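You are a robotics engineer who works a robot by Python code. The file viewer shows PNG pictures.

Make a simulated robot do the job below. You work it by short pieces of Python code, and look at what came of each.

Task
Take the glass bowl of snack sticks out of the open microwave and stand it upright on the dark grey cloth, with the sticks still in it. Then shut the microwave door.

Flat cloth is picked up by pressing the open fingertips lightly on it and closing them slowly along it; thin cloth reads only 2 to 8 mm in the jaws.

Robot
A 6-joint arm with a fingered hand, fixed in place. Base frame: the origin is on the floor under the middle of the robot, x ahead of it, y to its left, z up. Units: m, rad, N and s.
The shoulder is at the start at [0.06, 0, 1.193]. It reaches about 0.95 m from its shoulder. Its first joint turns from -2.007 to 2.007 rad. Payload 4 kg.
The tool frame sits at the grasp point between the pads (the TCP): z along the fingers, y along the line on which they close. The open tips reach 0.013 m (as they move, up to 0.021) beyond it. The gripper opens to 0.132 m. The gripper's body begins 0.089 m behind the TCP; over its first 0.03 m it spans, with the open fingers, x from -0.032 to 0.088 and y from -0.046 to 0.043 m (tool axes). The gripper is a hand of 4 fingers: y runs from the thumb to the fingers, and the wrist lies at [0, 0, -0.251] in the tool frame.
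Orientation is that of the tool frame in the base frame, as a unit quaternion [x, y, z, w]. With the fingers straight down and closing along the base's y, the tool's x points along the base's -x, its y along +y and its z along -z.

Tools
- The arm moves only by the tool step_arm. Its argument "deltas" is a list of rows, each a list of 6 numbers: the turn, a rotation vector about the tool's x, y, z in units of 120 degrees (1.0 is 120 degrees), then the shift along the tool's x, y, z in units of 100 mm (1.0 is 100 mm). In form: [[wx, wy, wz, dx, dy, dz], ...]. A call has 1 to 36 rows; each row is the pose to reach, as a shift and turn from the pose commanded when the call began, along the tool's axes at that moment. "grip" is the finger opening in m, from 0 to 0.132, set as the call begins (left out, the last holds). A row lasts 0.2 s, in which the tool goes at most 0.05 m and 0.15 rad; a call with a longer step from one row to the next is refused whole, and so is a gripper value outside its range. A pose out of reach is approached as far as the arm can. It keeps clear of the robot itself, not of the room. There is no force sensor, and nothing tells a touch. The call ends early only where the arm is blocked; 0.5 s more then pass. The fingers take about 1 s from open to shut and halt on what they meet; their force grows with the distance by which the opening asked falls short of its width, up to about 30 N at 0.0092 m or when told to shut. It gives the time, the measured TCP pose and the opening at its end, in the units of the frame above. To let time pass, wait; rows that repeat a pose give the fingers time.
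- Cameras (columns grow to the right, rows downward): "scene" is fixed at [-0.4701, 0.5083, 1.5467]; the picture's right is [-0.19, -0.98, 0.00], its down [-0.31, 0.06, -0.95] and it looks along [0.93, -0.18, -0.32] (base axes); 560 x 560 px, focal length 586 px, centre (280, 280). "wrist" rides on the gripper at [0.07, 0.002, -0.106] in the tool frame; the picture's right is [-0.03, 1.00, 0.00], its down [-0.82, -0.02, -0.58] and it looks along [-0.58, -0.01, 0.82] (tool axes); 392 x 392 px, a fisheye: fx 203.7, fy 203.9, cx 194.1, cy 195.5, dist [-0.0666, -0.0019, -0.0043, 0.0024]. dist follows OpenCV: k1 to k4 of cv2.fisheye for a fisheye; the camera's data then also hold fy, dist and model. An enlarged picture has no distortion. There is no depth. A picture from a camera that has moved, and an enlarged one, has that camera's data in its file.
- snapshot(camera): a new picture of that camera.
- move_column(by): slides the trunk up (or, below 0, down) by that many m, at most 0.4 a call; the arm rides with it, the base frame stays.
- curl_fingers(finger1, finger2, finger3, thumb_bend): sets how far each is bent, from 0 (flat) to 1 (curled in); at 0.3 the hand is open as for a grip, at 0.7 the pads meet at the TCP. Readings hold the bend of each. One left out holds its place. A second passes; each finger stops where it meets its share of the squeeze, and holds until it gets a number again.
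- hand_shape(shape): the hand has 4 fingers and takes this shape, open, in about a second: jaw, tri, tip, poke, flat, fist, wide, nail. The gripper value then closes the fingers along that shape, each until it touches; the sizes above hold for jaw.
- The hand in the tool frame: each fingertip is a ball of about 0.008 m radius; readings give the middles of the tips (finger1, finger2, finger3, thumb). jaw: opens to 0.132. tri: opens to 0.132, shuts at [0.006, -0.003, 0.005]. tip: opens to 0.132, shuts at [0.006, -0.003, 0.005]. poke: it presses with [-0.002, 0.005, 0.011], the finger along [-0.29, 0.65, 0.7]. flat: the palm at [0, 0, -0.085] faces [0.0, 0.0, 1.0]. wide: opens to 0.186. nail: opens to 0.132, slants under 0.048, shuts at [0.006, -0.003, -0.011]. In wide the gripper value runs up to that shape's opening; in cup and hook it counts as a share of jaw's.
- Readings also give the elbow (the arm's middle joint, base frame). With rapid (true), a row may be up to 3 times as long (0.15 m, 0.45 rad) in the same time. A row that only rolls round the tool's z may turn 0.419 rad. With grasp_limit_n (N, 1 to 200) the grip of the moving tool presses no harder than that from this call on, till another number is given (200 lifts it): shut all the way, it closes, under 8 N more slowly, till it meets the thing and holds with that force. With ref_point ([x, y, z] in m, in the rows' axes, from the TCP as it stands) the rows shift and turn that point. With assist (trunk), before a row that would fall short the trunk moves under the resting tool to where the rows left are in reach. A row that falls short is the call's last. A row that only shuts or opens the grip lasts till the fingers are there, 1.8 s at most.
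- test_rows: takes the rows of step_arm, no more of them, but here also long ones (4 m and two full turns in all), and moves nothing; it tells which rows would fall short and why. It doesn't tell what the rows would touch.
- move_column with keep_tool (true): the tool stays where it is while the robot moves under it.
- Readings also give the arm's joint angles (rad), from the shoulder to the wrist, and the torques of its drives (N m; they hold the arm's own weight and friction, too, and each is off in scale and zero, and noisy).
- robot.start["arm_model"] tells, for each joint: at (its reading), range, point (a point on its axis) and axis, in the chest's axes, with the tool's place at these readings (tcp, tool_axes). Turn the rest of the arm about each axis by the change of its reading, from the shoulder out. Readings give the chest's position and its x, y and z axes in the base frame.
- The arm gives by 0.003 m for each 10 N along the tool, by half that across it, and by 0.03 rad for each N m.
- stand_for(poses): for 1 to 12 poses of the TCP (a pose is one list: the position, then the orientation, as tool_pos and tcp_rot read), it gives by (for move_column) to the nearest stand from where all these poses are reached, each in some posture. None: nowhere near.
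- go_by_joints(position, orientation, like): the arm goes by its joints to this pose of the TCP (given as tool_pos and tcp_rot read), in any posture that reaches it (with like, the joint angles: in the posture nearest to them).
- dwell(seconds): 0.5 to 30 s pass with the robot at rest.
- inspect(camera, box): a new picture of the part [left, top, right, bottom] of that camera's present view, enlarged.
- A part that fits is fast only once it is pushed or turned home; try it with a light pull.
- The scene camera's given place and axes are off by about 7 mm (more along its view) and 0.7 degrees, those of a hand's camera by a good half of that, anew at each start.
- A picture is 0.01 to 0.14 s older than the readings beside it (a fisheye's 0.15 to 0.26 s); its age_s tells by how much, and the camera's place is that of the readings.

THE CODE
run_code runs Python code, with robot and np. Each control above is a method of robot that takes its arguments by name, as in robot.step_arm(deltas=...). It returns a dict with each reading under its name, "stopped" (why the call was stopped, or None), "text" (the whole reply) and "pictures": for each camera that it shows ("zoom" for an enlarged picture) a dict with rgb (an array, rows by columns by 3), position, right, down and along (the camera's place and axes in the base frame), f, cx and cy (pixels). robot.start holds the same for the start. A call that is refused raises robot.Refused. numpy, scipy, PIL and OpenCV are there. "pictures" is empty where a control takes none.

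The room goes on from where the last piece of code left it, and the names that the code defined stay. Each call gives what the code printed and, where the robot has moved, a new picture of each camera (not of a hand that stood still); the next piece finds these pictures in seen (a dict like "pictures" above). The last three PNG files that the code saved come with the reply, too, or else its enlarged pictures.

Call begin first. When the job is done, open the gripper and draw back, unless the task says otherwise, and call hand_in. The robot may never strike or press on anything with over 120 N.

Request:
begin()

```text
The code runs in /workdir/runs/start0.
time_s: 0.0
tool_pos: [0.229, 0.3326, 1.2833]
tcp_rot: [-0.001, 1.0, 0.0, 0.0]
gripper_width: 0.1319
shape: jaw
bend: [0.3, 0.3, 0.3, 0.3]
fingertips: [[0.0181, 0.0739, 0.0052], [-0.0183, 0.0731, 0.0056], [-0.0182, -0.0741, 0.0053], [0.0174, -0.074, 0.0051]]
joint angles: [-1.098, 0.094, 0.0, 1.744, 0.0, 1.304, -0.473]
joint torques: [-0.16, -10.3, -0.26, -6.38, 0.08, 0.04, 0.06]
elbow: [0.0939, 0.0671, 1.5787]
trunk travel left (down, up): [-0.9, 0.09]
chest position: [-0.0013, -0.0009, 1.1914]
chest axes: [[1.0, 0.0, 0.0], [0.0, 1.0, 0.0], [0.0, 0.0, 1.0]]
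at 0 s; pictures: scene, wrist
```

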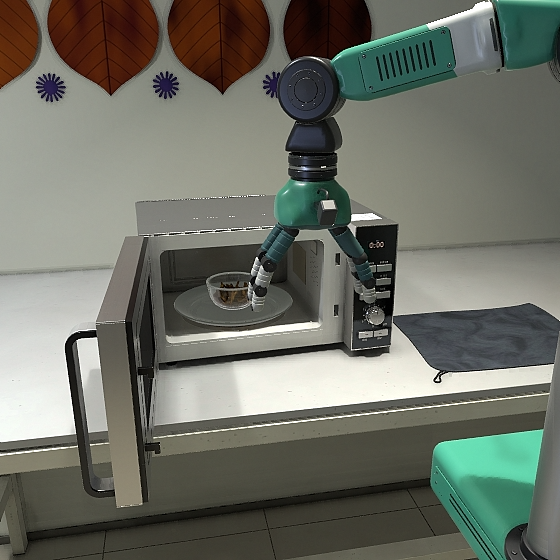

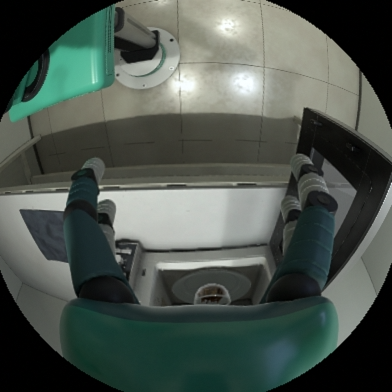

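```python
import pprint
for k,v in robot.start.items():
    if k=='pictures':
        for c,p in v.items():
            print(c,{a:(b if a!='rgb' else b.shape) for a,b in p.items()})
    else:
        print(k); pprint.pprint(v)
r=robot.inspect(camera='scene',box=[140,210,340,360])
r2=robot.inspect(camera='scene',box=[190,255,270,335])
r3=robot.inspect(camera='scene',box=[40,200,260,520])
```

```text
stopped
None
text
('time_s: 0.0\n'
 'tool_pos: [0.229, 0.3326, 1.2833]\n'
 'tcp_rot: [-0.001, 1.0, 0.0, 0.0]\n'
 'gripper_width: 0.1319\n'
 'shape: jaw\n'
 'bend: [0.3, 0.3, 0.3, 0.3]\n'
 'fingertips: [[0.0181, 0.0739, 0.0052], [-0.0183, 0.0731, 0.0056], [-0.0182, '
 '-0.0741, 0.0053], [0.0174, -0.074, 0.0051]]\n'
 'joint angles: [-1.098, 0.094, 0.0, 1.744, 0.0, 1.304, -0.473]\n'
 'joint torques: [-0.16, -10.3, -0.26, -6.38, 0.08, 0.04, 0.06]\n'
 'elbow: [0.0939, 0.0671, 1.5787]\n'
 'trunk travel left (down, up): [-0.9, 0.09]\n'
 'chest position: [-0.0013, -0.0009, 1.1914]\n'
 'chest axes: [[1.0, 0.0, 0.0], [0.0, 1.0, 0.0], [0.0, 0.0, 1.0]]')
time_s
0.0
tool_pos
[0.229, 0.3326, 1.2833]
tcp_rot
[-0.001, 1.0, 0.0, 0.0]
gripper_width
0.1319
shape
'jaw'
bend
[0.3, 0.3, 0.3, 0.3]
fingertips
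[[0.0181, 0.0739, 0.0052],
 [-0.0183, 0.0731, 0.0056],
 [-0.0182, -0.0741, 0.0053],
 [0.0174, -0.074, 0.0051]]
joint angles
[-1.098, 0.094, 0.0, 1.744, 0.0, 1.304, -0.473]
joint torques
[-0.16, -10.3, -0.26, -6.38, 0.08, 0.04, 0.06]
elbow
[0.0939, 0.0671, 1.5787]
trunk travel left (down, up)
[-0.9, 0.09]
chest position
[-0.0013, -0.0009, 1.1914]
chest axes
[[1.0, 0.0, 0.0], [0.0, 1.0, 0.0], [0.0, 0.0, 1.0]]
scene {'position': array([-0.4701,  0.5083,  1.5467]), 'right': array([-0.1924, -0.9813,  0.    ]), 'down': array([-0.3126,  0.0613, -0.9479]), 'along': array([ 0.9302, -0.1823, -0.3185]), 'f': 585.7, 'cx': 280.0, 'cy': 280.0, 'age_s': 0.072, 'rgb': (560, 560, 3)}
wrist {'position': array([0.1593, 0.3348, 1.389 ]), 'right': array([ 2.530e-02,  9.997e-01, -4.000e-04]), 'down': array([ 0.8171, -0.0203,  0.5762]), 'along': array([ 0.576 , -0.0149, -0.8173]), 'f': 203.7, 'cx': 194.1, 'cy': 195.5, 'fy': 203.9, 'dist': array([-0.0666, -0.0019, -0.0043,  0.0024]), 'model': 'fisheye', 'age_s': 0.173, 'rgb': (392, 392, 3)}
arm_model
{'at': [-1.09711, 0.09407, 0.0, 1.74428, 0.0, 1.30324, -0.47351],
 'axis': [[0.0, 0.0, -1.0],
          [-0.8899, 0.4561, 0.0],
          [0.0, 0.0, 0.0],
          [-0.8899, 0.4561, 0.0],
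          [0.4399, 0.8583, -0.2645],
          [-0.8899, 0.4561, -0.0001],
          [0.0, -0.0001, -1.0]],
 'point': [[0.06, 0.0, -0.1],
           [0.06, 0.0, 0.0],
           [0.065, 0.0098, 0.1164],
           [0.0936, 0.0656, 0.3846],
           [0.1404, 0.1568, 0.3952],
           [0.2302, 0.332, 0.3412],
           [0.2302, 0.332, 0.2712]],
 'range': [[-1.95477, 1.95477],
           [-0.31416, 2.70526],
           [0.0, 0.0],
           [0.03491, 2.56563],
           [-2.86234, 2.86234],
           [-2.00713, 2.00713],
           [-3.00197, 3.00197]],
 'slides': [False, False, False, False, False, False, False],
 'tcp': [0.2302, 0.332, 0.0898],
 'tool_axes': [[-1.0, 0.0, 0.0], [0.0, 1.0, -0.0001], [0.0, -0.0001, -1.0]]}
at 0 s; pictures: 002_zoom.png, 003_zoom.png, 004_zoom.png
```

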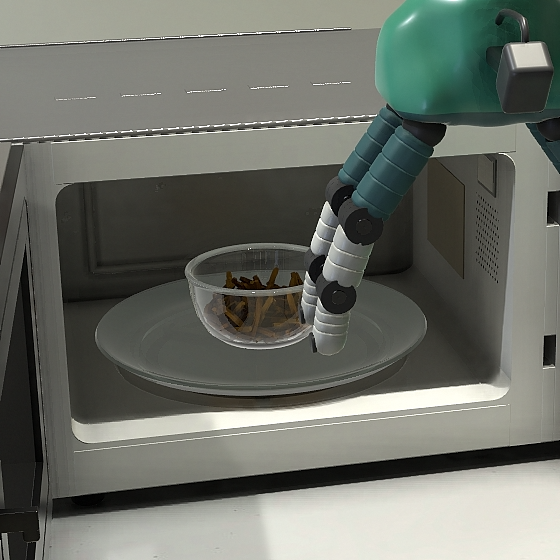

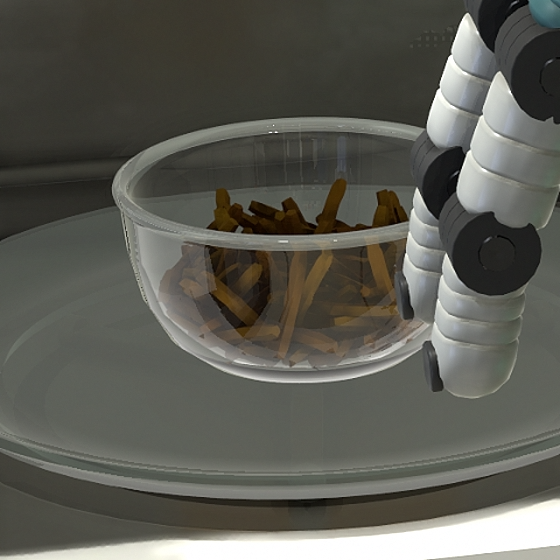

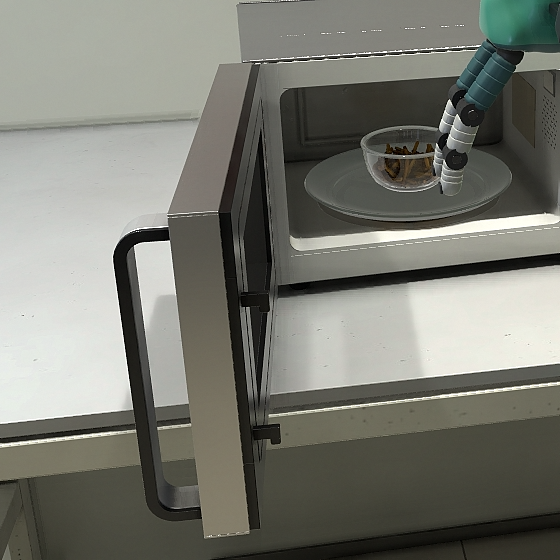

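```python
import cv2
from PIL import Image, ImageDraw
from scipy.spatial.transform import Rotation as Rot
from scipy.optimize import least_squares
np.set_printoptions(precision=4,suppress=True,linewidth=150)
def ray(p,u,v):
    if p.get('model')=='fisheye':
        K=np.array([[p['f'],0,p['cx']],[0,p['fy'],p['cy']],[0,0,1.]])
        x=(u-p['cx'])/p['f']; y=(v-p['cy'])/p['fy']
        rd=np.hypot(x,y); th=rd; k=p['dist']
        for i in range(30):
            f=th*(1+k[0]*th**2+k[1]*th**4+k[2]*th**6+k[3]*th**8)-rd
            df=1+3*k[0]*th**2+5*k[1]*th**4+7*k[2]*th**6+9*k[3]*th**8
            th-=f/df
        d=np.array([np.sin(th)*x/max(rd,1e-9),np.sin(th)*y/max(rd,1e-9),np.cos(th)])
    else:
        d=np.array([(u-p['cx'])/p['f'],(v-p['cy'])/p.get('fy',p['f']),1.])
    w=d[0]*p['right']+d[1]*p['down']+d[2]*p['along']
    return np.array(p['position']),w/np.linalg.norm(w)
def proj(p,P):
    d=np.asarray(P,float)-p['position']
    x,y,z=d@p['right'],d@p['down'],d@p['along']
    if p.get('model')=='fisheye':
        r=np.hypot(x,y); th=np.arctan2(r,z); k=p['dist']
        td=th*(1+k[0]*th**2+k[1]*th**4+k[2]*th**6+k[3]*th**8)
        return np.stack([p['cx']+p['f']*td*x/np.maximum(r,1e-9),p['cy']+p['fy']*td*y/np.maximum(r,1e-9)],-1)
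    return np.stack([p['cx']+p['f']*x/z,p['cy']+p.get('fy',p['f'])*y/z],-1)
def tri(*obs):
    A=np.zeros((3,3));b=np.zeros(3);rs=[]
    for p,u,v in obs:
        o,d=ray(p,u,v);M=np.eye(3)-np.outer(d,d);A+=M;b+=M@o;rs.append((o,M))
    P=np.linalg.solve(A,b)
    return P,[round(float(np.linalg.norm(M@(P-o))),4) for o,M in rs]
def onplane(p,u,v,ax,val):
    o,d=ray(p,u,v);return o+d*(val-o[ax])/d[ax]
S0=robot.start['pictures']['scene'];W0=robot.start['pictures']['wrist']
Z1=r['pictures']['zoom'];Z2=r2['pictures']['zoom'];Z3=r3['pictures']['zoom']
print({a:(b if a!='rgb' else b.shape) for a,b in Z1.items()})
a=robot.inspect(camera='wrist',box=[120,220,290,330]);WZ1=a['pictures']['zoom']
a=robot.inspect(camera='wrist',box=[250,90,392,300]);WZ2=a['pictures']['zoom']
a=robot.inspect(camera='wrist',box=[0,170,150,300]);WZ3=a['pictures']['zoom']
print({a:(b if a!='rgb' else b.shape) for a,b in WZ1.items()})
```

```text
{'position': array([-0.4701,  0.5083,  1.5467]), 'right': array([-0.1924, -0.9813,  0.    ]), 'down': array([-0.3126,  0.0613, -0.9479]), 'along': array([ 0.9302, -0.1823, -0.3185]), 'f': 1640.0, 'cx': 392.0, 'cy': 266.0, 'age_s': 0.072, 'rgb': (560, 560, 3)}
{'position': array([0.1593, 0.3348, 1.389 ]), 'right': array([ 0.0253,  0.9997, -0.0004]), 'down': array([ 0.8171, -0.0203,  0.5762]), 'along': array([ 0.576 , -0.0149, -0.8173]), 'f': 340.7, 'cx': 164.9, 'cy': 16.2, 'age_s': 0.173, 'rgb': (392, 392, 3)}
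at 0 s; pictures: 005_zoom.png, 006_zoom.png, 007_zoom.png
```

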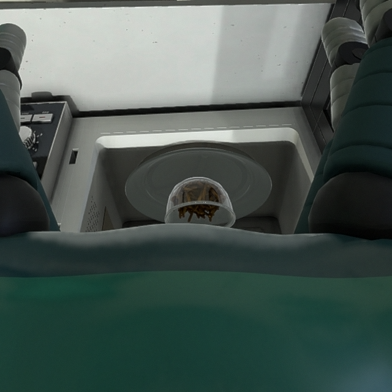

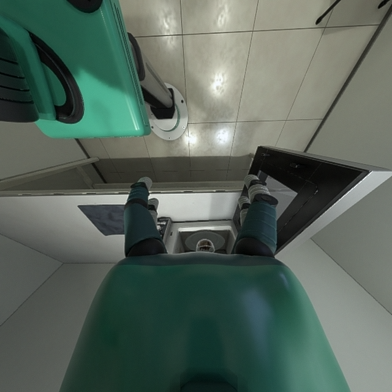

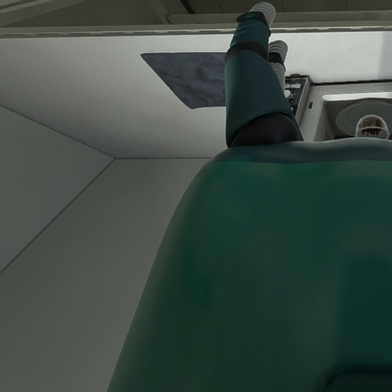

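```python
print('cav LL',tri((Z1,73,443),(WZ1,299,127)))
print('cav LR',tri((Z1,511,397),(WZ1,96,136)))
print('slot low',tri((Z1,549,351),(WZ1,74,157)))
print('bowl rim c',tri((Z1,254,267),(WZ1,200,215)))
print('plate front',tri((Z1,275,392),(WZ1,198,141)))
print('cloth near R?',onplane(S0,441,372,2,0.9),onplane(WZ3,140,54,2,0.9))
print('door top corner',tri((Z3,168,213),(W0,391,160)))
print('door bot corner',tri((Z3,259,528),(W0,304,108)))
print('cloth far right',tri((S0,529,303),(WZ3,190,108)))
def up(p,box,s,name):
    im=Image.fromarray(p['rgb']).crop(box);im=im.resize((im.width*s,im.height*s),Image.BICUBIC);im.save(name)
up(W0,(0,0,392,392),3,'w0.png')
up(S0,(0,0,560,560),2,'s0.png')
```

```text
cav LL (array([0.5959, 0.5255, 1.0662]), [0.0002, 0.0002])
cav LR (array([0.5921, 0.2169, 1.0778]), [0.0047, 0.0047])
slot low (array([0.5969, 0.1889, 1.109 ]), [0.0057, 0.0057])
bowl rim c (array([0.7226, 0.3789, 1.1385]), [0.0067, 0.0067])
plate front (array([0.6084, 0.3774, 1.0836]), [0.006, 0.006])
cloth near R? [ 0.6758 -0.1038  0.9   ] [ 0.566  -0.5153  0.9   ]
door top corner (array([0.2144, 0.5946, 1.2592]), [0.015, 0.015])
door bot corner (array([0.2096, 0.5591, 1.01  ]), [0.002, 0.002])
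cloth far right (array([ 0.8027, -0.3961,  0.9946]), [0.0115, 0.0115])
at 0 s; pictures: w0.png, s0.png
```

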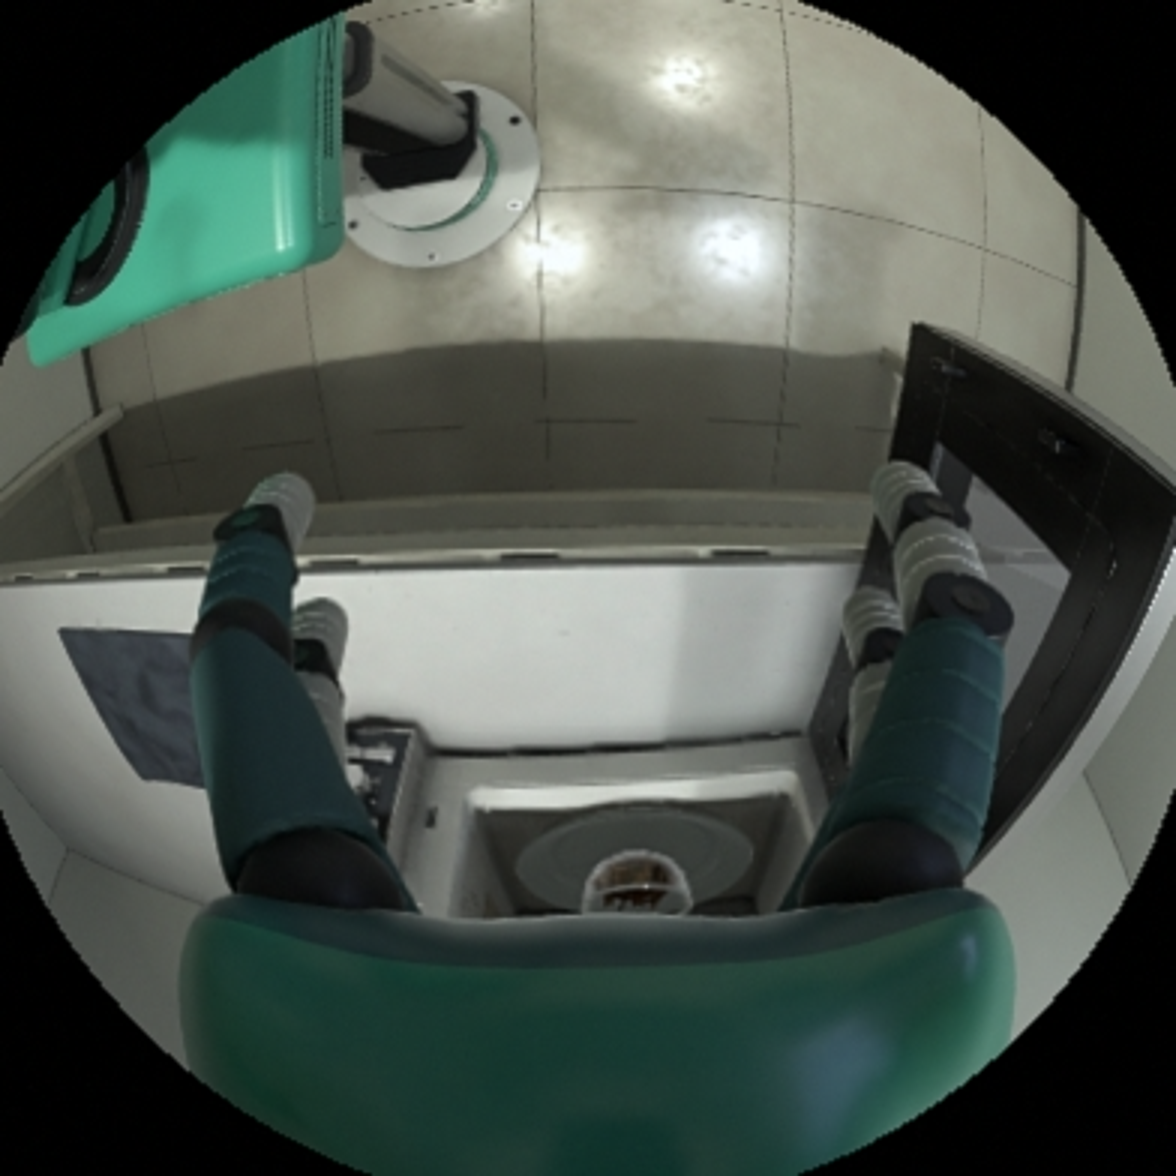

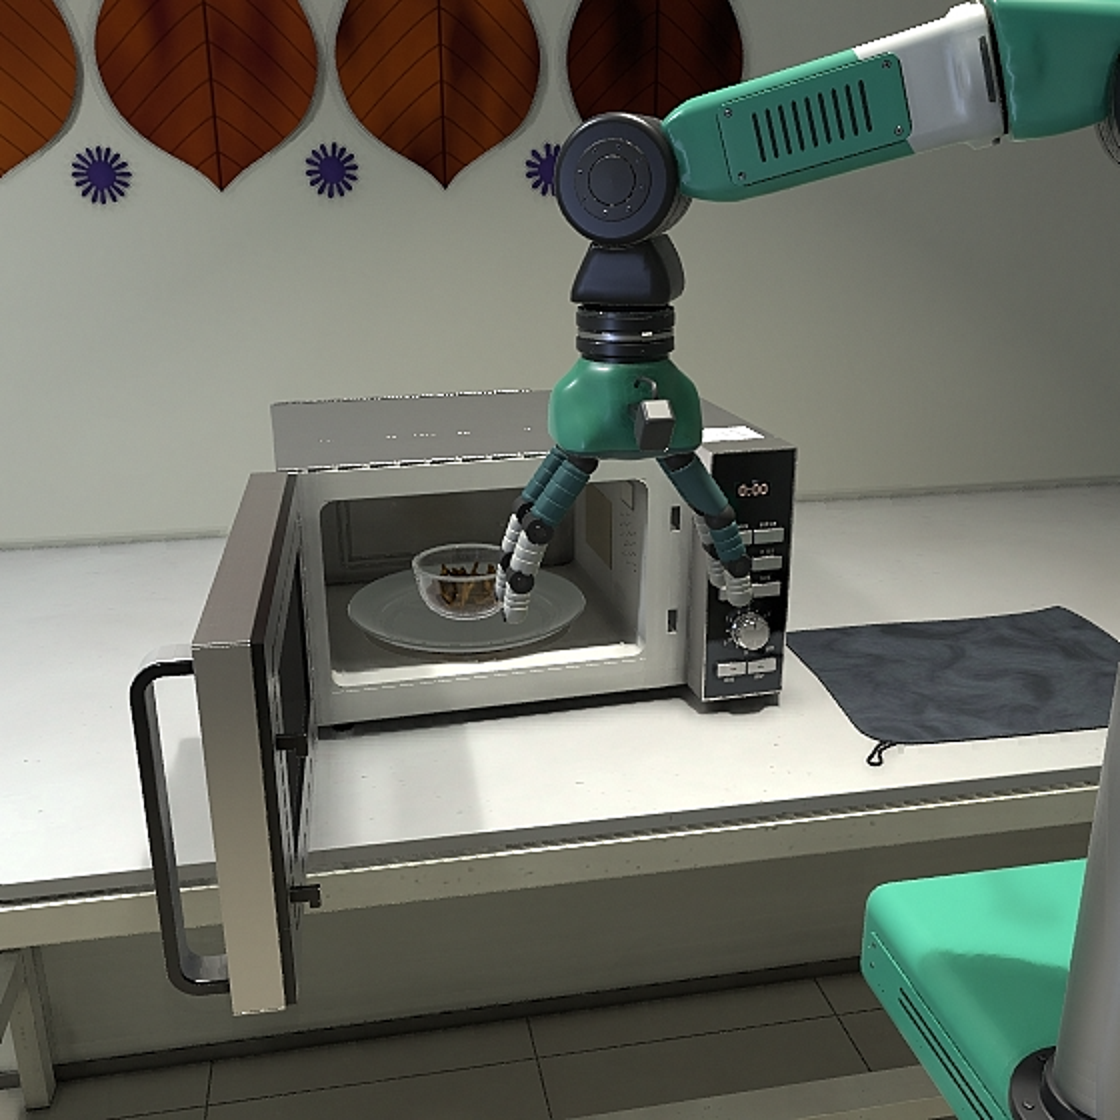

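```python
AM=robot.start['arm_model']
def fk(q,chest=np.array([0,0,1.1925]),allp=False):
    T=np.eye(4);pts=[]
    for i in range(7):
        ax=np.array(AM['axis'][i]);p=np.array(AM['point'][i])
        pts.append((T@np.r_[p,1])[:3]+chest)
        if np.linalg.norm(ax)<.5: continue
        R=Rot.from_rotvec(ax/np.linalg.norm(ax)*(q[i]-AM['at'][i])).as_matrix()
        M=np.eye(4);M[:3,:3]=R;M[:3,3]=p-R@p;T=T@M
    P=(T@np.r_[AM['tcp'],1])[:3]+chest;R=T[:3,:3]@np.array(AM['tool_axes']).T
    return (P,R,pts) if allp else (P,R)
lo=np.array([r_[0] for r_ in AM['range']]);hi=np.array([r_[1] for r_ in AM['range']])
idx=[0,1,3,4,5,6]
def ik(P,R,q0,chest=np.array([0,0,1.1925])):
    def f(x):
        q=np.zeros(7);q[idx]=x;p,r_=fk(q,chest)
        return np.r_[p-P,0.3*Rot.from_matrix(r_@R.T).as_rotvec()]
    s=least_squares(f,np.clip(np.array(q0)[idx],lo[idx]+1e-3,hi[idx]-1e-3),bounds=(lo[idx],hi[idx]))
    q=np.zeros(7);q[idx]=s.x;return q,np.linalg.norm(s.fun)
def ori(yaw,pitch,roll=0):
    # fingers along heading yaw (deg), pitched down by pitch; camera (tool x) up
    R0=np.array([[0,0,1.],[0,-1,0],[1,0,0]])
    return Rot.from_euler('z',yaw,degrees=True).as_matrix()@Rot.from_euler('y',pitch,degrees=True).as_matrix()@R0@Rot.from_euler('z',roll,degrees=True).as_matrix()
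print(ori(0,0),np.linalg.det(ori(0,0)))
rng=np.random.default_rng(0)
for P,yaw in [((0.42,0.33,1.22),0),((0.72,0.375,1.12),0),((0.50,0.375,1.14),0),((0.5,0.1,1.14),0),((0.62,-0.2,1.04),0),((0.62,-0.2,1.04),-20)]:
    sols=[]
    for t in range(25):
        q,e=ik(np.array(P),ori(yaw,15),rng.uniform(lo,hi+1e-9))
        if e<1e-3 and not any(np.abs(q-s).max()<.05 for s in sols): sols.append(q)
    print(P,yaw)
    for s in sols: print('   ',s.round(2),'elbow',fk(s,allp=True)[2][3].round(2))
```

```text
[[ 0.  0.  1.]
 [ 0. -1.  0.]
 [ 1.  0.  0.]] 1.0
(0.42, 0.33, 1.22) 0
    [-1.23  0.39  0.    2.29 -1.76  1.19 -2.04] elbow [0.12 0.17 1.54]
    [-1.23  0.39  0.    2.29  1.38 -1.19  1.11] elbow [0.12 0.17 1.54]
(0.72, 0.375, 1.12) 0
    [-0.73  0.95  0.    1.49 -2.1   0.85 -2.19] elbow [0.31 0.23 1.39]
    [-0.73  0.95  0.    1.49  1.04 -0.85  0.96] elbow [0.31 0.23 1.39]
(0.5, 0.375, 1.14) 0
    [-1.09  0.69  0.    2.07  1.21 -1.15  1.2 ] elbow [0.19 0.25 1.47]
    [-1.09  0.69  0.    2.07 -1.93  1.15 -1.94] elbow [0.19 0.25 1.47]
(0.5, 0.1, 1.14) 0
(0.62, -0.2, 1.04) 0
    [ 0.56  0.9   0.    2.21 -0.57 -1.29  1.59] elbow [ 0.34 -0.18  1.4 ]
    [ 0.56  0.9   0.    2.21  2.58  1.29 -1.56] elbow [ 0.34 -0.18  1.4 ]
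(0.62, -0.2, 1.04) -20
    [ 0.34  0.9   0.    2.29  0.01 -1.35  1.57] elbow [ 0.37 -0.11  1.41]
at 0 s; pictures: none, as the robot has not moved
```

```python
last=robot.start
def cur():
    return np.array(last['tool_pos']),Rot.from_quat(last['tcp_rot']).as_matrix()
def show(r):
    P=np.array(r['tool_pos']);R=Rot.from_quat(r['tcp_rot']).as_matrix()
    z=R[:,2]
    print('t',r['time_s'],'P',P,'yaw %.1f pitch %.1f yz %.3f'%(np.degrees(np.arctan2(z[1],z[0])),np.degrees(-np.arcsin(z[2])),R[2,1]),'w',r['gripper_width'],'stop',r['stopped'],'q',r['joint angles'])
def mkrows(wps,v=0.03,w=0.1,smooth=True):
    P0,R0=cur();poses=[];Pa,Ra=P0,R0
    for Pb,Rb in wps:
        Pb=np.array(Pb,float);rv=Rot.from_matrix(Ra.T@Rb).as_rotvec()
        k=1.57 if smooth else 1
        n=max(1,int(np.ceil(k*max(np.linalg.norm(Pb-Pa)/v,np.linalg.norm(rv)/w))))
        for i in range(1,n+1):
            s=i/n
            if smooth: s=(1-np.cos(np.pi*s))/2
            poses.append((Pa+(Pb-Pa)*s,Ra@Rot.from_rotvec(rv*s).as_matrix()))
        Pa,Ra=Pb,Rb
    return [list(np.r_[Rot.from_matrix(R0.T@R).as_rotvec()/np.radians(120),R0.T@(P-P0)/0.1]) for P,R in poses]
def move(P,R=None,v=0.04,w=0.13,smooth=True,**kw):
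    global last
    if R is None: R=cur()[1]
    rows=mkrows([(P,R)],v,w,smooth)
    assert len(rows)<=36,len(rows)
    last=robot.step_arm(deltas=rows,**kw);show(last);return last
move([0.26,0.28,1.44])
P=np.array([0.50,0.28,1.50]);R=ori(0,20)
q,e=ik(P,R,[-1.2,0.3,0,2,1.3,-1.1,1.1]);print(q,e)
last=robot.go_by_joints(position=list(P),orientation=list(Rot.from_matrix(R).as_quat()),like=list(q));show(last)
print(last['text'])
```

```text
t 1.9 P [0.262  0.2783 1.44  ] yaw 0.0 pitch 90.0 yz 0.000 w 0.1319 stop None q [-0.946, 0.065, 0.0, 1.251, 0.0, 1.826, -0.625]
[-0.9417  0.0169  0.      1.6632  1.9236 -0.9436 -0.1205] 4.888963667538068e-14
t 6.4 P [0.4998 0.2804 1.4999] yaw 0.1 pitch 20.0 yz -0.002 w 0.1319 stop None q [-0.941, 0.017, 0.0, 1.665, 1.922, -0.941, -0.117]
time_s: 6.4
tool_pos: [0.4998, 0.2804, 1.4999]
tcp_rot: [0.819, 0.0, 0.574, -0.001]
gripper_width: 0.1319
shape: jaw
bend: [0.3, 0.3, 0.3, 0.3]
fingertips: [[0.0181, 0.0739, 0.0052], [-0.0183, 0.0731, 0.0056], [-0.0182, -0.0741, 0.0053], [0.0174, -0.074, 0.0051]]
joint angles: [-0.941, 0.017, 0.0, 1.665, 1.922, -0.941, -0.117]
joint torques: [-0.5, -9.09, -0.31, -7.23, -0.86, 0.06, 0.04]
elbow: [0.0869, 0.0383, 1.581]
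trunk travel left (down, up): [-0.9, 0.09]
chest position: [-0.0013, -0.0009, 1.1914]
chest axes: [[1.0, 0.0, 0.0], [0.0, 1.0, 0.0], [0.0, 0.0, 1.0]]
at 6 s; pictures: scene, wrist
```

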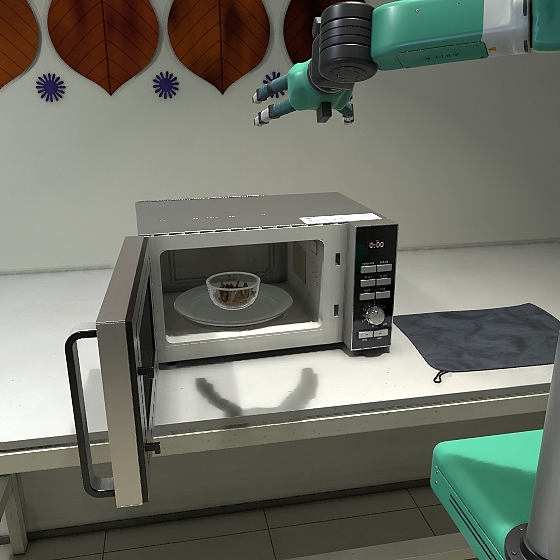

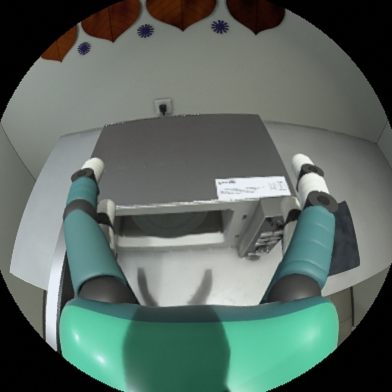

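```python
S1=seen['scene'];W1=seen['wrist']
ZH=robot.inspect(camera='scene',box=[240,0,400,160])['pictures']['zoom']
ZB=robot.inspect(camera='scene',box=[187,245,281,339])['pictures']['zoom']
ZM=robot.inspect(camera='scene',box=[130,150,410,430])['pictures']['zoom']
print(proj(S1,W1['position']),proj(ZH,W1['position']))
```

```text
[316.5564  43.9686] [267.9506 153.8701]
at 6 s; pictures: 011_zoom.png, 012_zoom.png, 013_zoom.png
```

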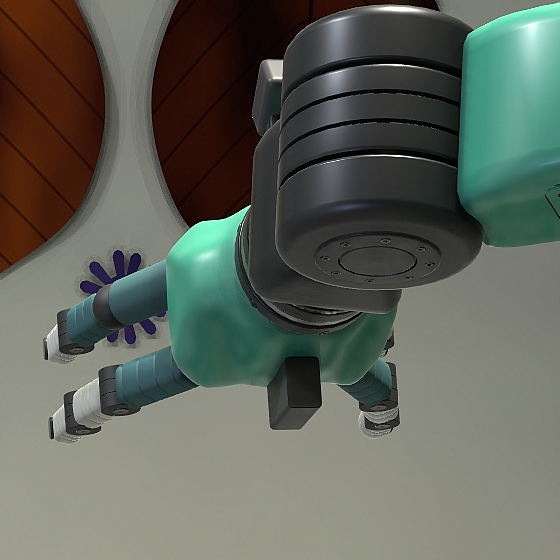

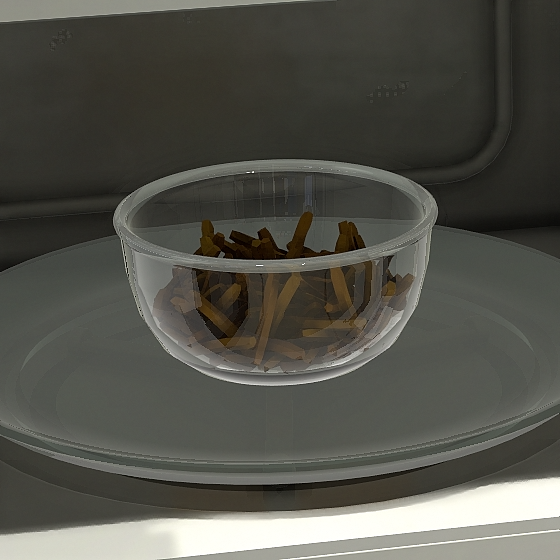

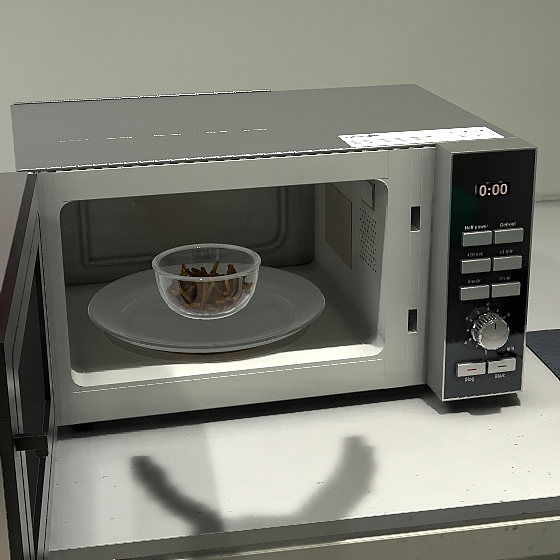

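```python
H1=cur()
ZL=robot.inspect(camera='wrist',box=[210,150,300,225])['pictures']['zoom']
move([0.52,-0.05,1.40],ori(-45,20))
```

```text
t 9.6 P [ 0.52   -0.0505  1.4013] yaw -45.2 pitch 20.1 yz 0.002 w 0.1319 stop None q [-0.375, -0.021, 0.0, 2.039, 1.742, -1.066, 0.328]
at 10 s; pictures: scene, wrist, 014_zoom.png
```

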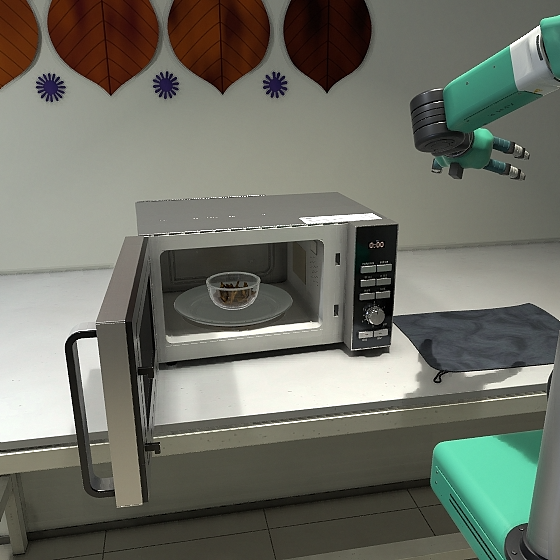

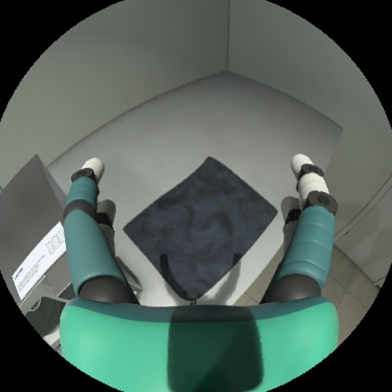

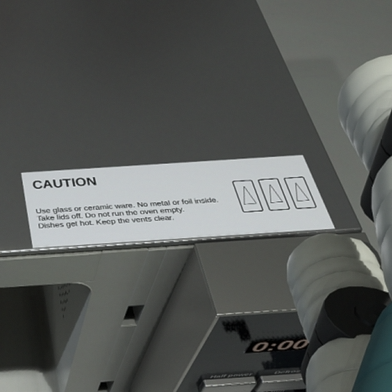

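```python
S2=seen['scene'];W2=seen['wrist']
ZC=robot.inspect(camera='wrist',box=[110,140,290,320])['pictures']['zoom']
ZC2=robot.inspect(camera='scene',box=[385,250,560,425])['pictures']['zoom']
q=np.array(last['joint angles']);P0,R0=cur()
P1=np.array([0.42,0.22,1.45]);R1=ori(-100,0)
rv=Rot.from_matrix(R0.T@R1).as_rotvec()
for s in np.linspace(0,1,8):
    q,e=ik(P0+(P1-P0)*s,R0@Rot.from_rotvec(rv*s).as_matrix(),q);print(q.round(2),round(e,4),fk(q,allp=True)[2][5].round(2))
```

```text
[-0.38 -0.02  0.    2.04  1.74 -1.07  0.33] 0.0 [0.35 0.12 1.49]
[-0.54  0.07  0.    1.94  1.81 -1.35  0.38] 0.0 [0.36 0.18 1.48]
[-0.65  0.18  0.    1.82  1.86 -1.6   0.42] 0.0 [0.37 0.24 1.48]
[-0.73  0.3   0.    1.67  1.91 -1.82  0.43] 0.0 [0.39 0.3  1.47]
[-0.78  0.41  0.    1.51  1.93 -2.01  0.43] 0.0061 [0.4  0.34 1.47]
[-0.8   0.43  0.    1.51  1.95 -2.01  0.49] 0.0639 [0.4  0.35 1.46]
[-0.82  0.45  0.    1.51  1.98 -2.01  0.55] 0.1215 [0.4  0.36 1.45]
[-0.84  0.47  0.    1.51  2.02 -2.01  0.62] 0.1787 [0.39 0.37 1.43]
at 10 s; pictures: 017_zoom.png, 018_zoom.png
```

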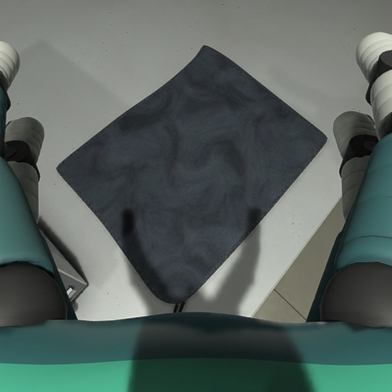

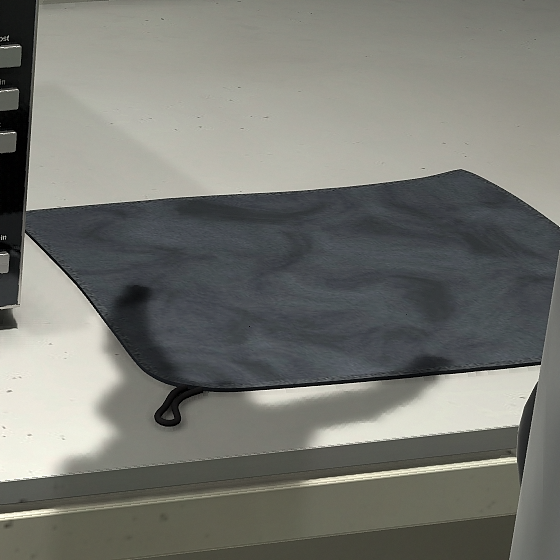

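```python
print('far right',tri((ZC,205,45),(ZC2,462,170)))
print('loop root',tri((ZC,180,303),(ZC2,188,387)))
for uv in [(205,45),(57,169),(328,139),(178,303)]: print(onplane(ZC,*uv,2,1.01))
q=np.array(last['joint angles']);P0,R0=cur()
P1=np.array([0.50,0.30,1.45]);R1=ori(80,0)
rv=Rot.from_matrix(R0.T@R1).as_rotvec()
for s in np.linspace(0,1,12):
    q,e=ik(P0+(P1-P0)*s,R0@Rot.from_rotvec(rv*s).as_matrix(),q);print(q.round(2),round(e,4),fk(q,allp=True)[2][5].round(2))
```

```text
far right (array([ 0.7853, -0.387 ,  1.0118]), [0.002, 0.002])
loop root (array([ 0.5002, -0.017 ,  1.0006]), [0.0011, 0.0011])
[ 0.7868 -0.3862  1.01  ]
[ 0.7734 -0.013   1.01  ]
[ 0.488  -0.3623  1.01  ]
[ 0.5009 -0.0158  1.01  ]
[-0.38 -0.02  0.    2.04  1.74 -1.07  0.33] 0.0 [0.35 0.12 1.49]
[-0.41 -0.11  0.    2.13  1.65 -0.92  0.36] 0.0 [0.32 0.11 1.49]
[-0.41 -0.18  0.    2.2   1.53 -0.74  0.41] 0.0 [0.29 0.1  1.48]
[-0.38 -0.23  0.    2.26  1.33 -0.55  0.52] 0.0 [0.28 0.09 1.48]
[-0.33 -0.26  0.    2.3   0.93 -0.37  0.84] 0.0 [0.27 0.07 1.48]
[-0.25 -0.26  0.    2.32  0.09 -0.29  1.59] 0.0 [0.27 0.05 1.47]
[-0.18 -0.24  0.    2.31 -0.63 -0.42  2.22] 0.0 [0.28 0.04 1.47]
[-0.12 -0.18  0.    2.28 -0.94 -0.63  2.45] 0.0 [0.3  0.03 1.46]
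[-0.08 -0.1   0.    2.23 -1.11 -0.83  2.52] 0.0 [0.33 0.02 1.46]
[-0.08 -0.    0.    2.14 -1.23 -1.01  2.56] 0.0 [0.37 0.02 1.45]
[-0.1   0.1   0.    2.02 -1.33 -1.17  2.58] 0.0 [0.41 0.03 1.45]
[-0.13  0.22  0.    1.87 -1.42 -1.31  2.61] 0.0 [0.46 0.05 1.45]
at 10 s; pictures: none, as the robot has not moved
```

```python
move(P1,R1,w=0.11)
H3=cur()
S3=robot.snapshot(camera='scene')['pictures']['scene']
c=proj(S3,H3[0]-0.12*H3[1][:,2]);print(c)
ZH3=robot.inspect(camera='scene',box=[int(c[0]-100),int(c[1]-100),int(c[0]+100),int(c[1]+100)])['pictures']['zoom']
im=Image.fromarray(ZH3['rgb']).resize((1120,1120),Image.BICUBIC);d=ImageDraw.Draw(im)
for x in np.arange(-0.1,0.101,0.02):
    a=proj(ZH3,np.array([H3[0]+H3[1]@[x,0,z] for z in (-0.3,0.02)]))*2;d.line([tuple(a[0]),tuple(a[1])],fill=(255,255,0) if abs(x)>1e-6 else (255,0,0));d.text(tuple(a[1]),'%.2f'%x)
for z in np.arange(-0.3,0.021,0.02):
    a=proj(ZH3,np.array([H3[0]+H3[1]@[x,0,z] for x in (-0.1,0.1)]))*2;d.line([tuple(a[0]),tuple(a[1])],fill=(255,255,0) if abs(z)>1e-6 else (255,0,0));d.text(tuple(a[0]),'%.2f'%z)
im.save('hand.png')
```

```text
t 16.5 P [0.4988 0.301  1.4497] yaw 80.2 pitch 0.3 yz 0.001 w 0.1319 stop None q [-0.133, 0.215, 0.0, 1.873, -1.421, -1.304, 2.608]
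[362.5029 144.345 ]
at 17 s; pictures: scene, wrist, hand.png
```

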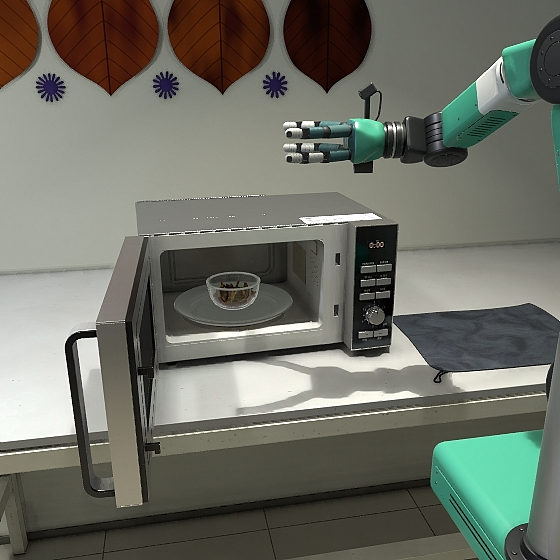

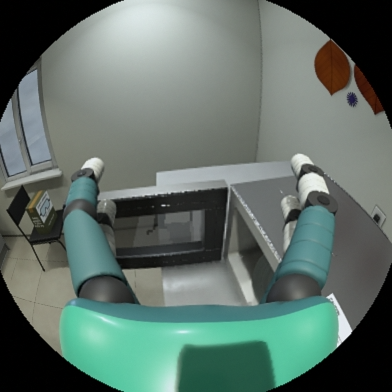

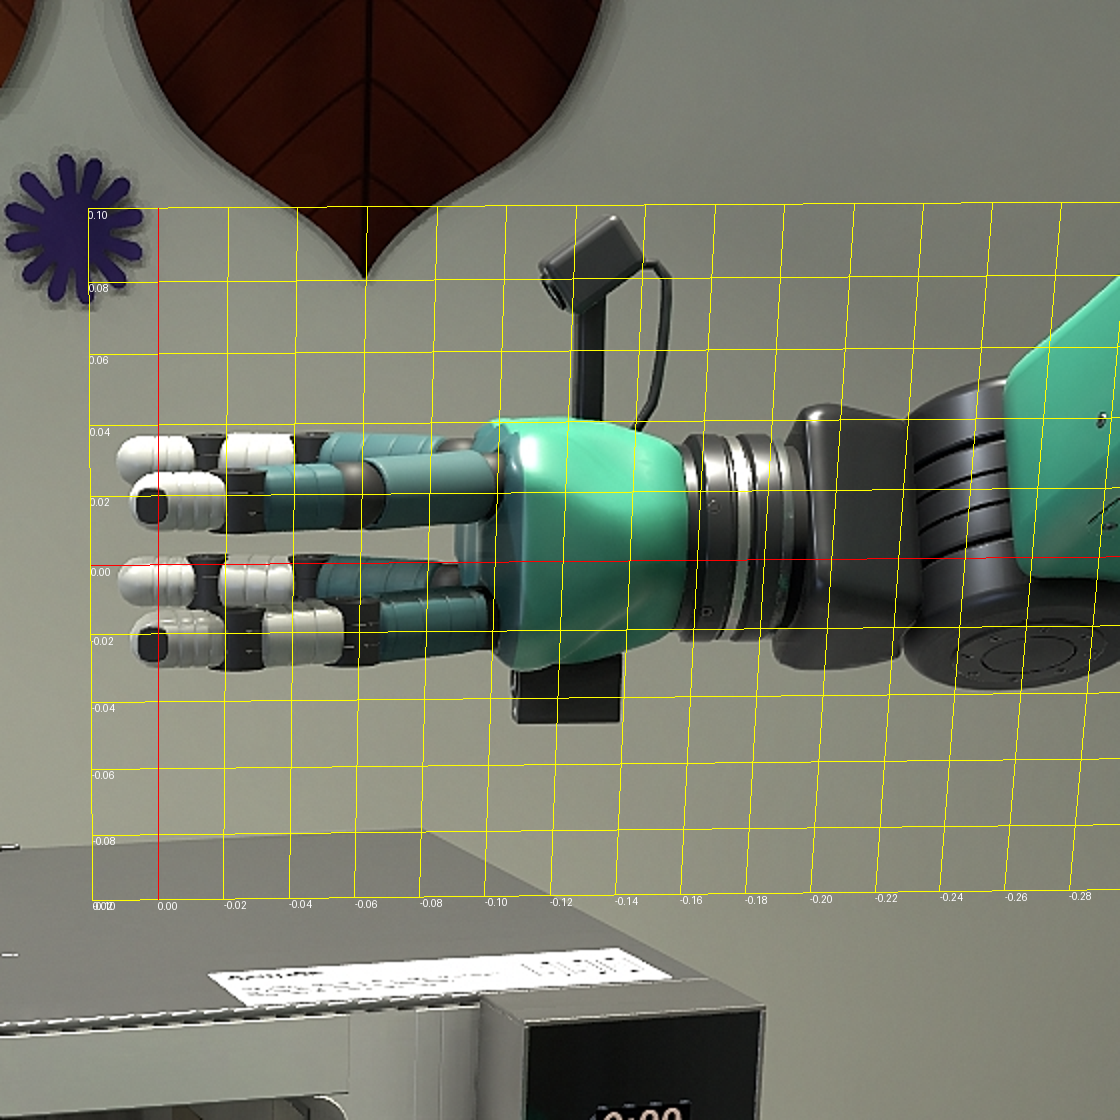

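```python
W3=seen['wrist']
ZD3=robot.inspect(camera='wrist',box=[85,160,285,300])['pictures']['zoom']
move([0.52,0.28,1.45],ori(0,15),w=0.11)
move([0.52,0.37,1.22],ori(0,5))
robot.dwell(seconds=0.5)
VA=robot.inspect(camera='wrist',box=[96,90,296,290])['pictures']['zoom']
VAb=robot.inspect(camera='wrist',box=[155,140,245,230])['pictures']['zoom']
```

```text
t 21.1 P [0.5221 0.2785 1.4483] yaw 0.0 pitch 14.9 yz -0.003 w 0.1319 stop None q [-0.906, 0.054, 0.0, 1.862, 1.623, -0.864, 0.239]
t 23.5 P [0.5186 0.3707 1.2207] yaw -0.1 pitch 5.3 yz 0.001 w 0.1319 stop None q [-1.061, 0.606, 0.0, 2.053, 1.152, -1.262, 1.129]
at 24 s; pictures: scene, wrist, 023_zoom.png, 027_zoom.png, 028_zoom.png
```

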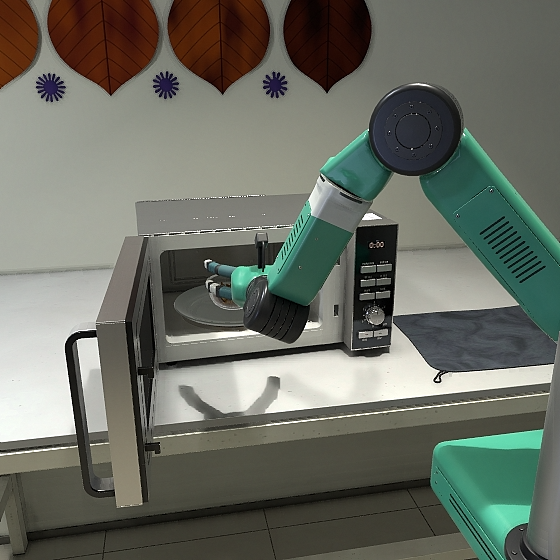

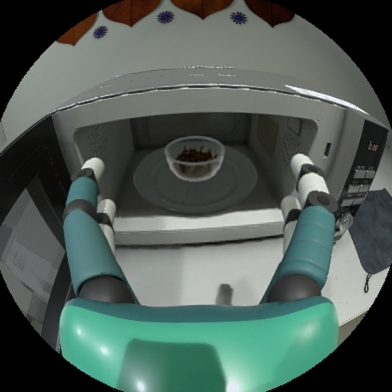

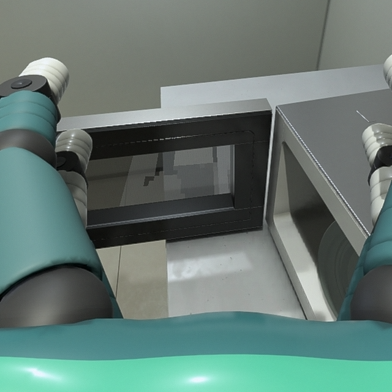

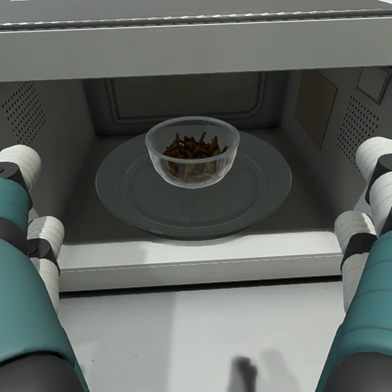

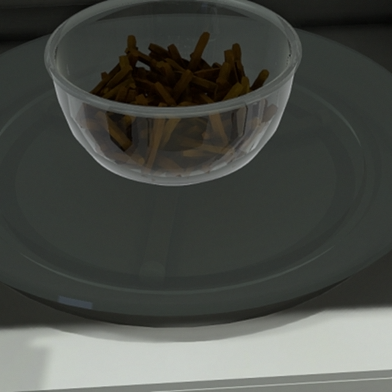

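```python
def zw(Pc,half,cam='wrist'):
    p=robot.snapshot(camera=cam)['pictures'][cam];c=proj(p,Pc)
    return p,robot.inspect(camera=cam,box=[int(c[0]-half),int(c[1]-half),int(c[0]+half),int(c[1]+half)])['pictures']['zoom']
B=np.array([0.72,0.377,1.125])
WA,VAb=zw(B,40)
move([0.55,0.37,1.12],ori(0,0));robot.dwell(seconds=0.5)
WB,VBb=zw(B,45);VB=robot.inspect(camera='wrist',box=[70,50,320,270])['pictures']['zoom']
move([0.55,0.29,1.15],ori(20,10));robot.dwell(seconds=0.5)
WC,VCb=zw(B,45)
for n,p in [('a',VAb),('b',VBb),('c',VCb)]:
    Image.fromarray(p['rgb']).resize((784,784),Image.BICUBIC).save(n+'.png')
```

```text
t 25.4 P [0.549  0.3708 1.1217] yaw -0.2 pitch -0.2 yz -0.003 w 0.1319 stop None q [-0.998, 0.915, 0.0, 1.983, 1.014, -1.445, 1.365]
t 27.4 P [0.5522 0.2914 1.1496] yaw 20.1 pitch 9.9 yz -0.002 w 0.1319 stop None q [-0.668, 0.632, 0.0, 2.4, 0.325, -1.295, 1.538]
at 28 s; pictures: scene, wrist, a.png, b.png, c.png
```

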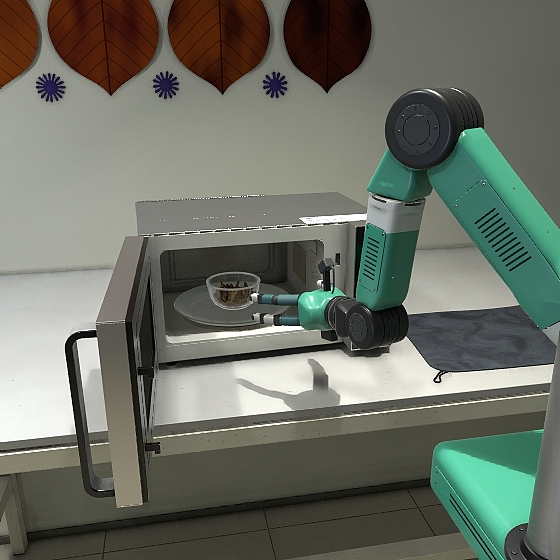

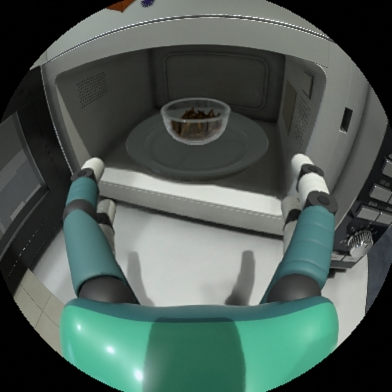

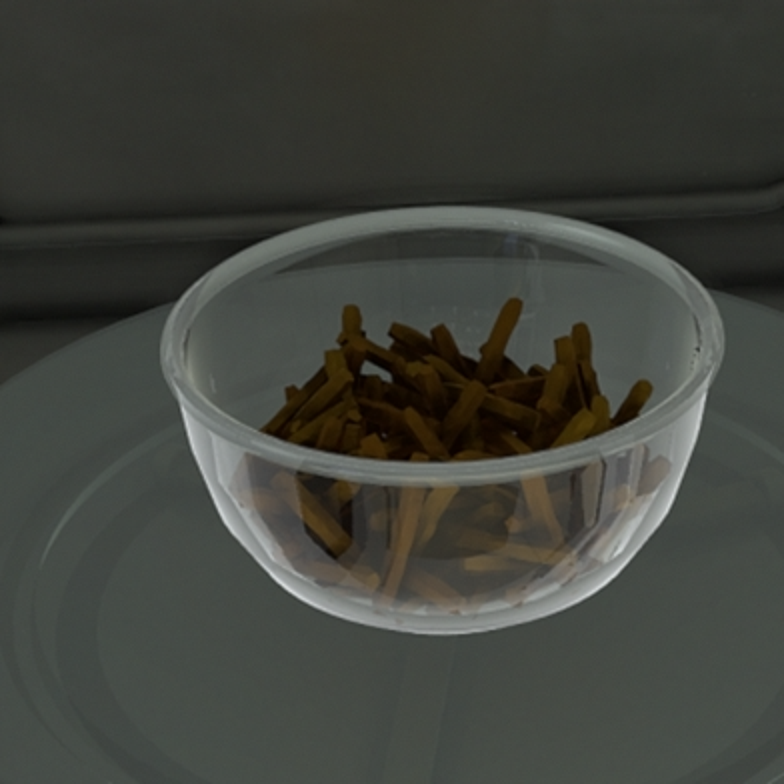

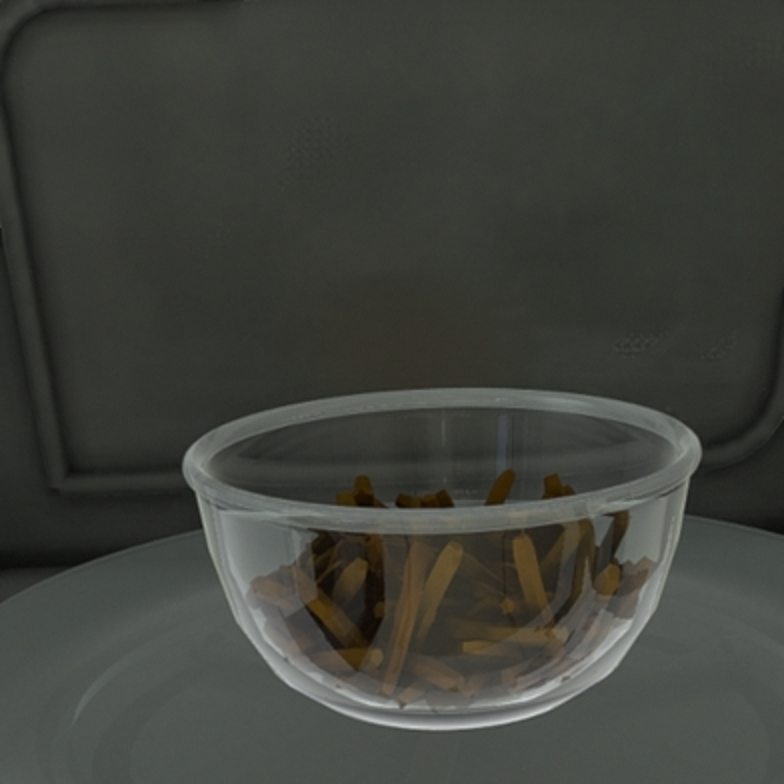

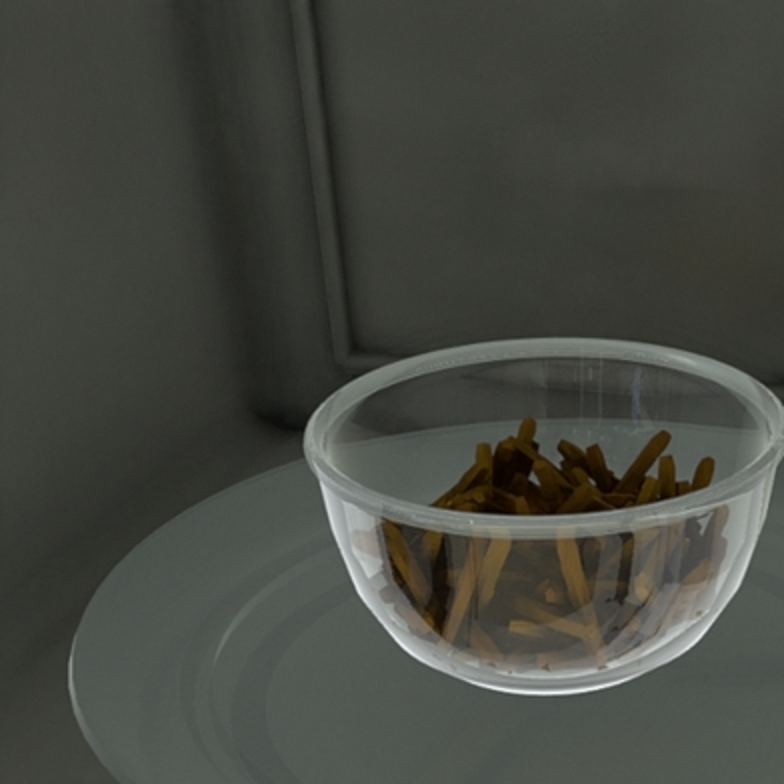

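```python
th=np.linspace(0,2*np.pi,721)
def circ(c,r): return np.c_[c[0]+r*np.cos(th),c[1]+r*np.sin(th),c[2]+0*th]
def ext(p,c,r,rm):
    C=circ(c,r);uv=proj(p,C);dep=(C-p['position'])@p['along'];pr=p['f']*rm/dep
    return np.array([(uv[:,0]-pr).min(),(uv[:,0]+pr).max(),(uv[:,1]-pr).min(),(uv[:,1]+pr).max()])
obs=[(VAb,np.array([160,724,206,487])/2),(VBb,np.array([183,702,388,533])/2),(VCb,np.array([303,np.nan,338,538])/2)]
def f(x):
    e=np.concatenate([ext(p,x[:3],x[3],x[4])-o for p,o in obs]);return e[~np.isnan(e)]
s=least_squares(f,[0.72,0.377,1.14,0.052,0.0025]);print(s.x,s.fun)
rim=s.x
print('scene pred',ext(ZB,rim[:3],rim[3],rim[4]),[113,438,160,273])
print('stick tip',tri((VAb,514/2,302/2),(VBb,508/2,473/2),(VCb,664/2,435/2)))
Image.fromarray(VB['rgb']).resize((1176,1176),Image.BICUBIC).save('a.png')
Image.fromarray(VA['rgb']).resize((1176,1176),Image.BICUBIC).save('b.png')
VC=robot.inspect(camera='wrist',box=[70,50,320,270])['pictures']['zoom']
Image.fromarray(VC['rgb']).resize((1176,1176),Image.BICUBIC).save('c.png')
```

```text
[0.781  0.3701 1.1115 0.0579 0.0025] [-0.3243 -0.3669  0.4353  0.1867 -0.3472  0.407  -0.597  -0.381   0.7477  0.1671  0.2339]
scene pred [117.9125 436.724  188.277  301.4929] [113, 438, 160, 273]
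stick tip (array([0.8288, 0.3526, 1.0939]), [0.0003, 0.0002, 0.0002])
at 28 s; pictures: a.png, b.png, c.png
```

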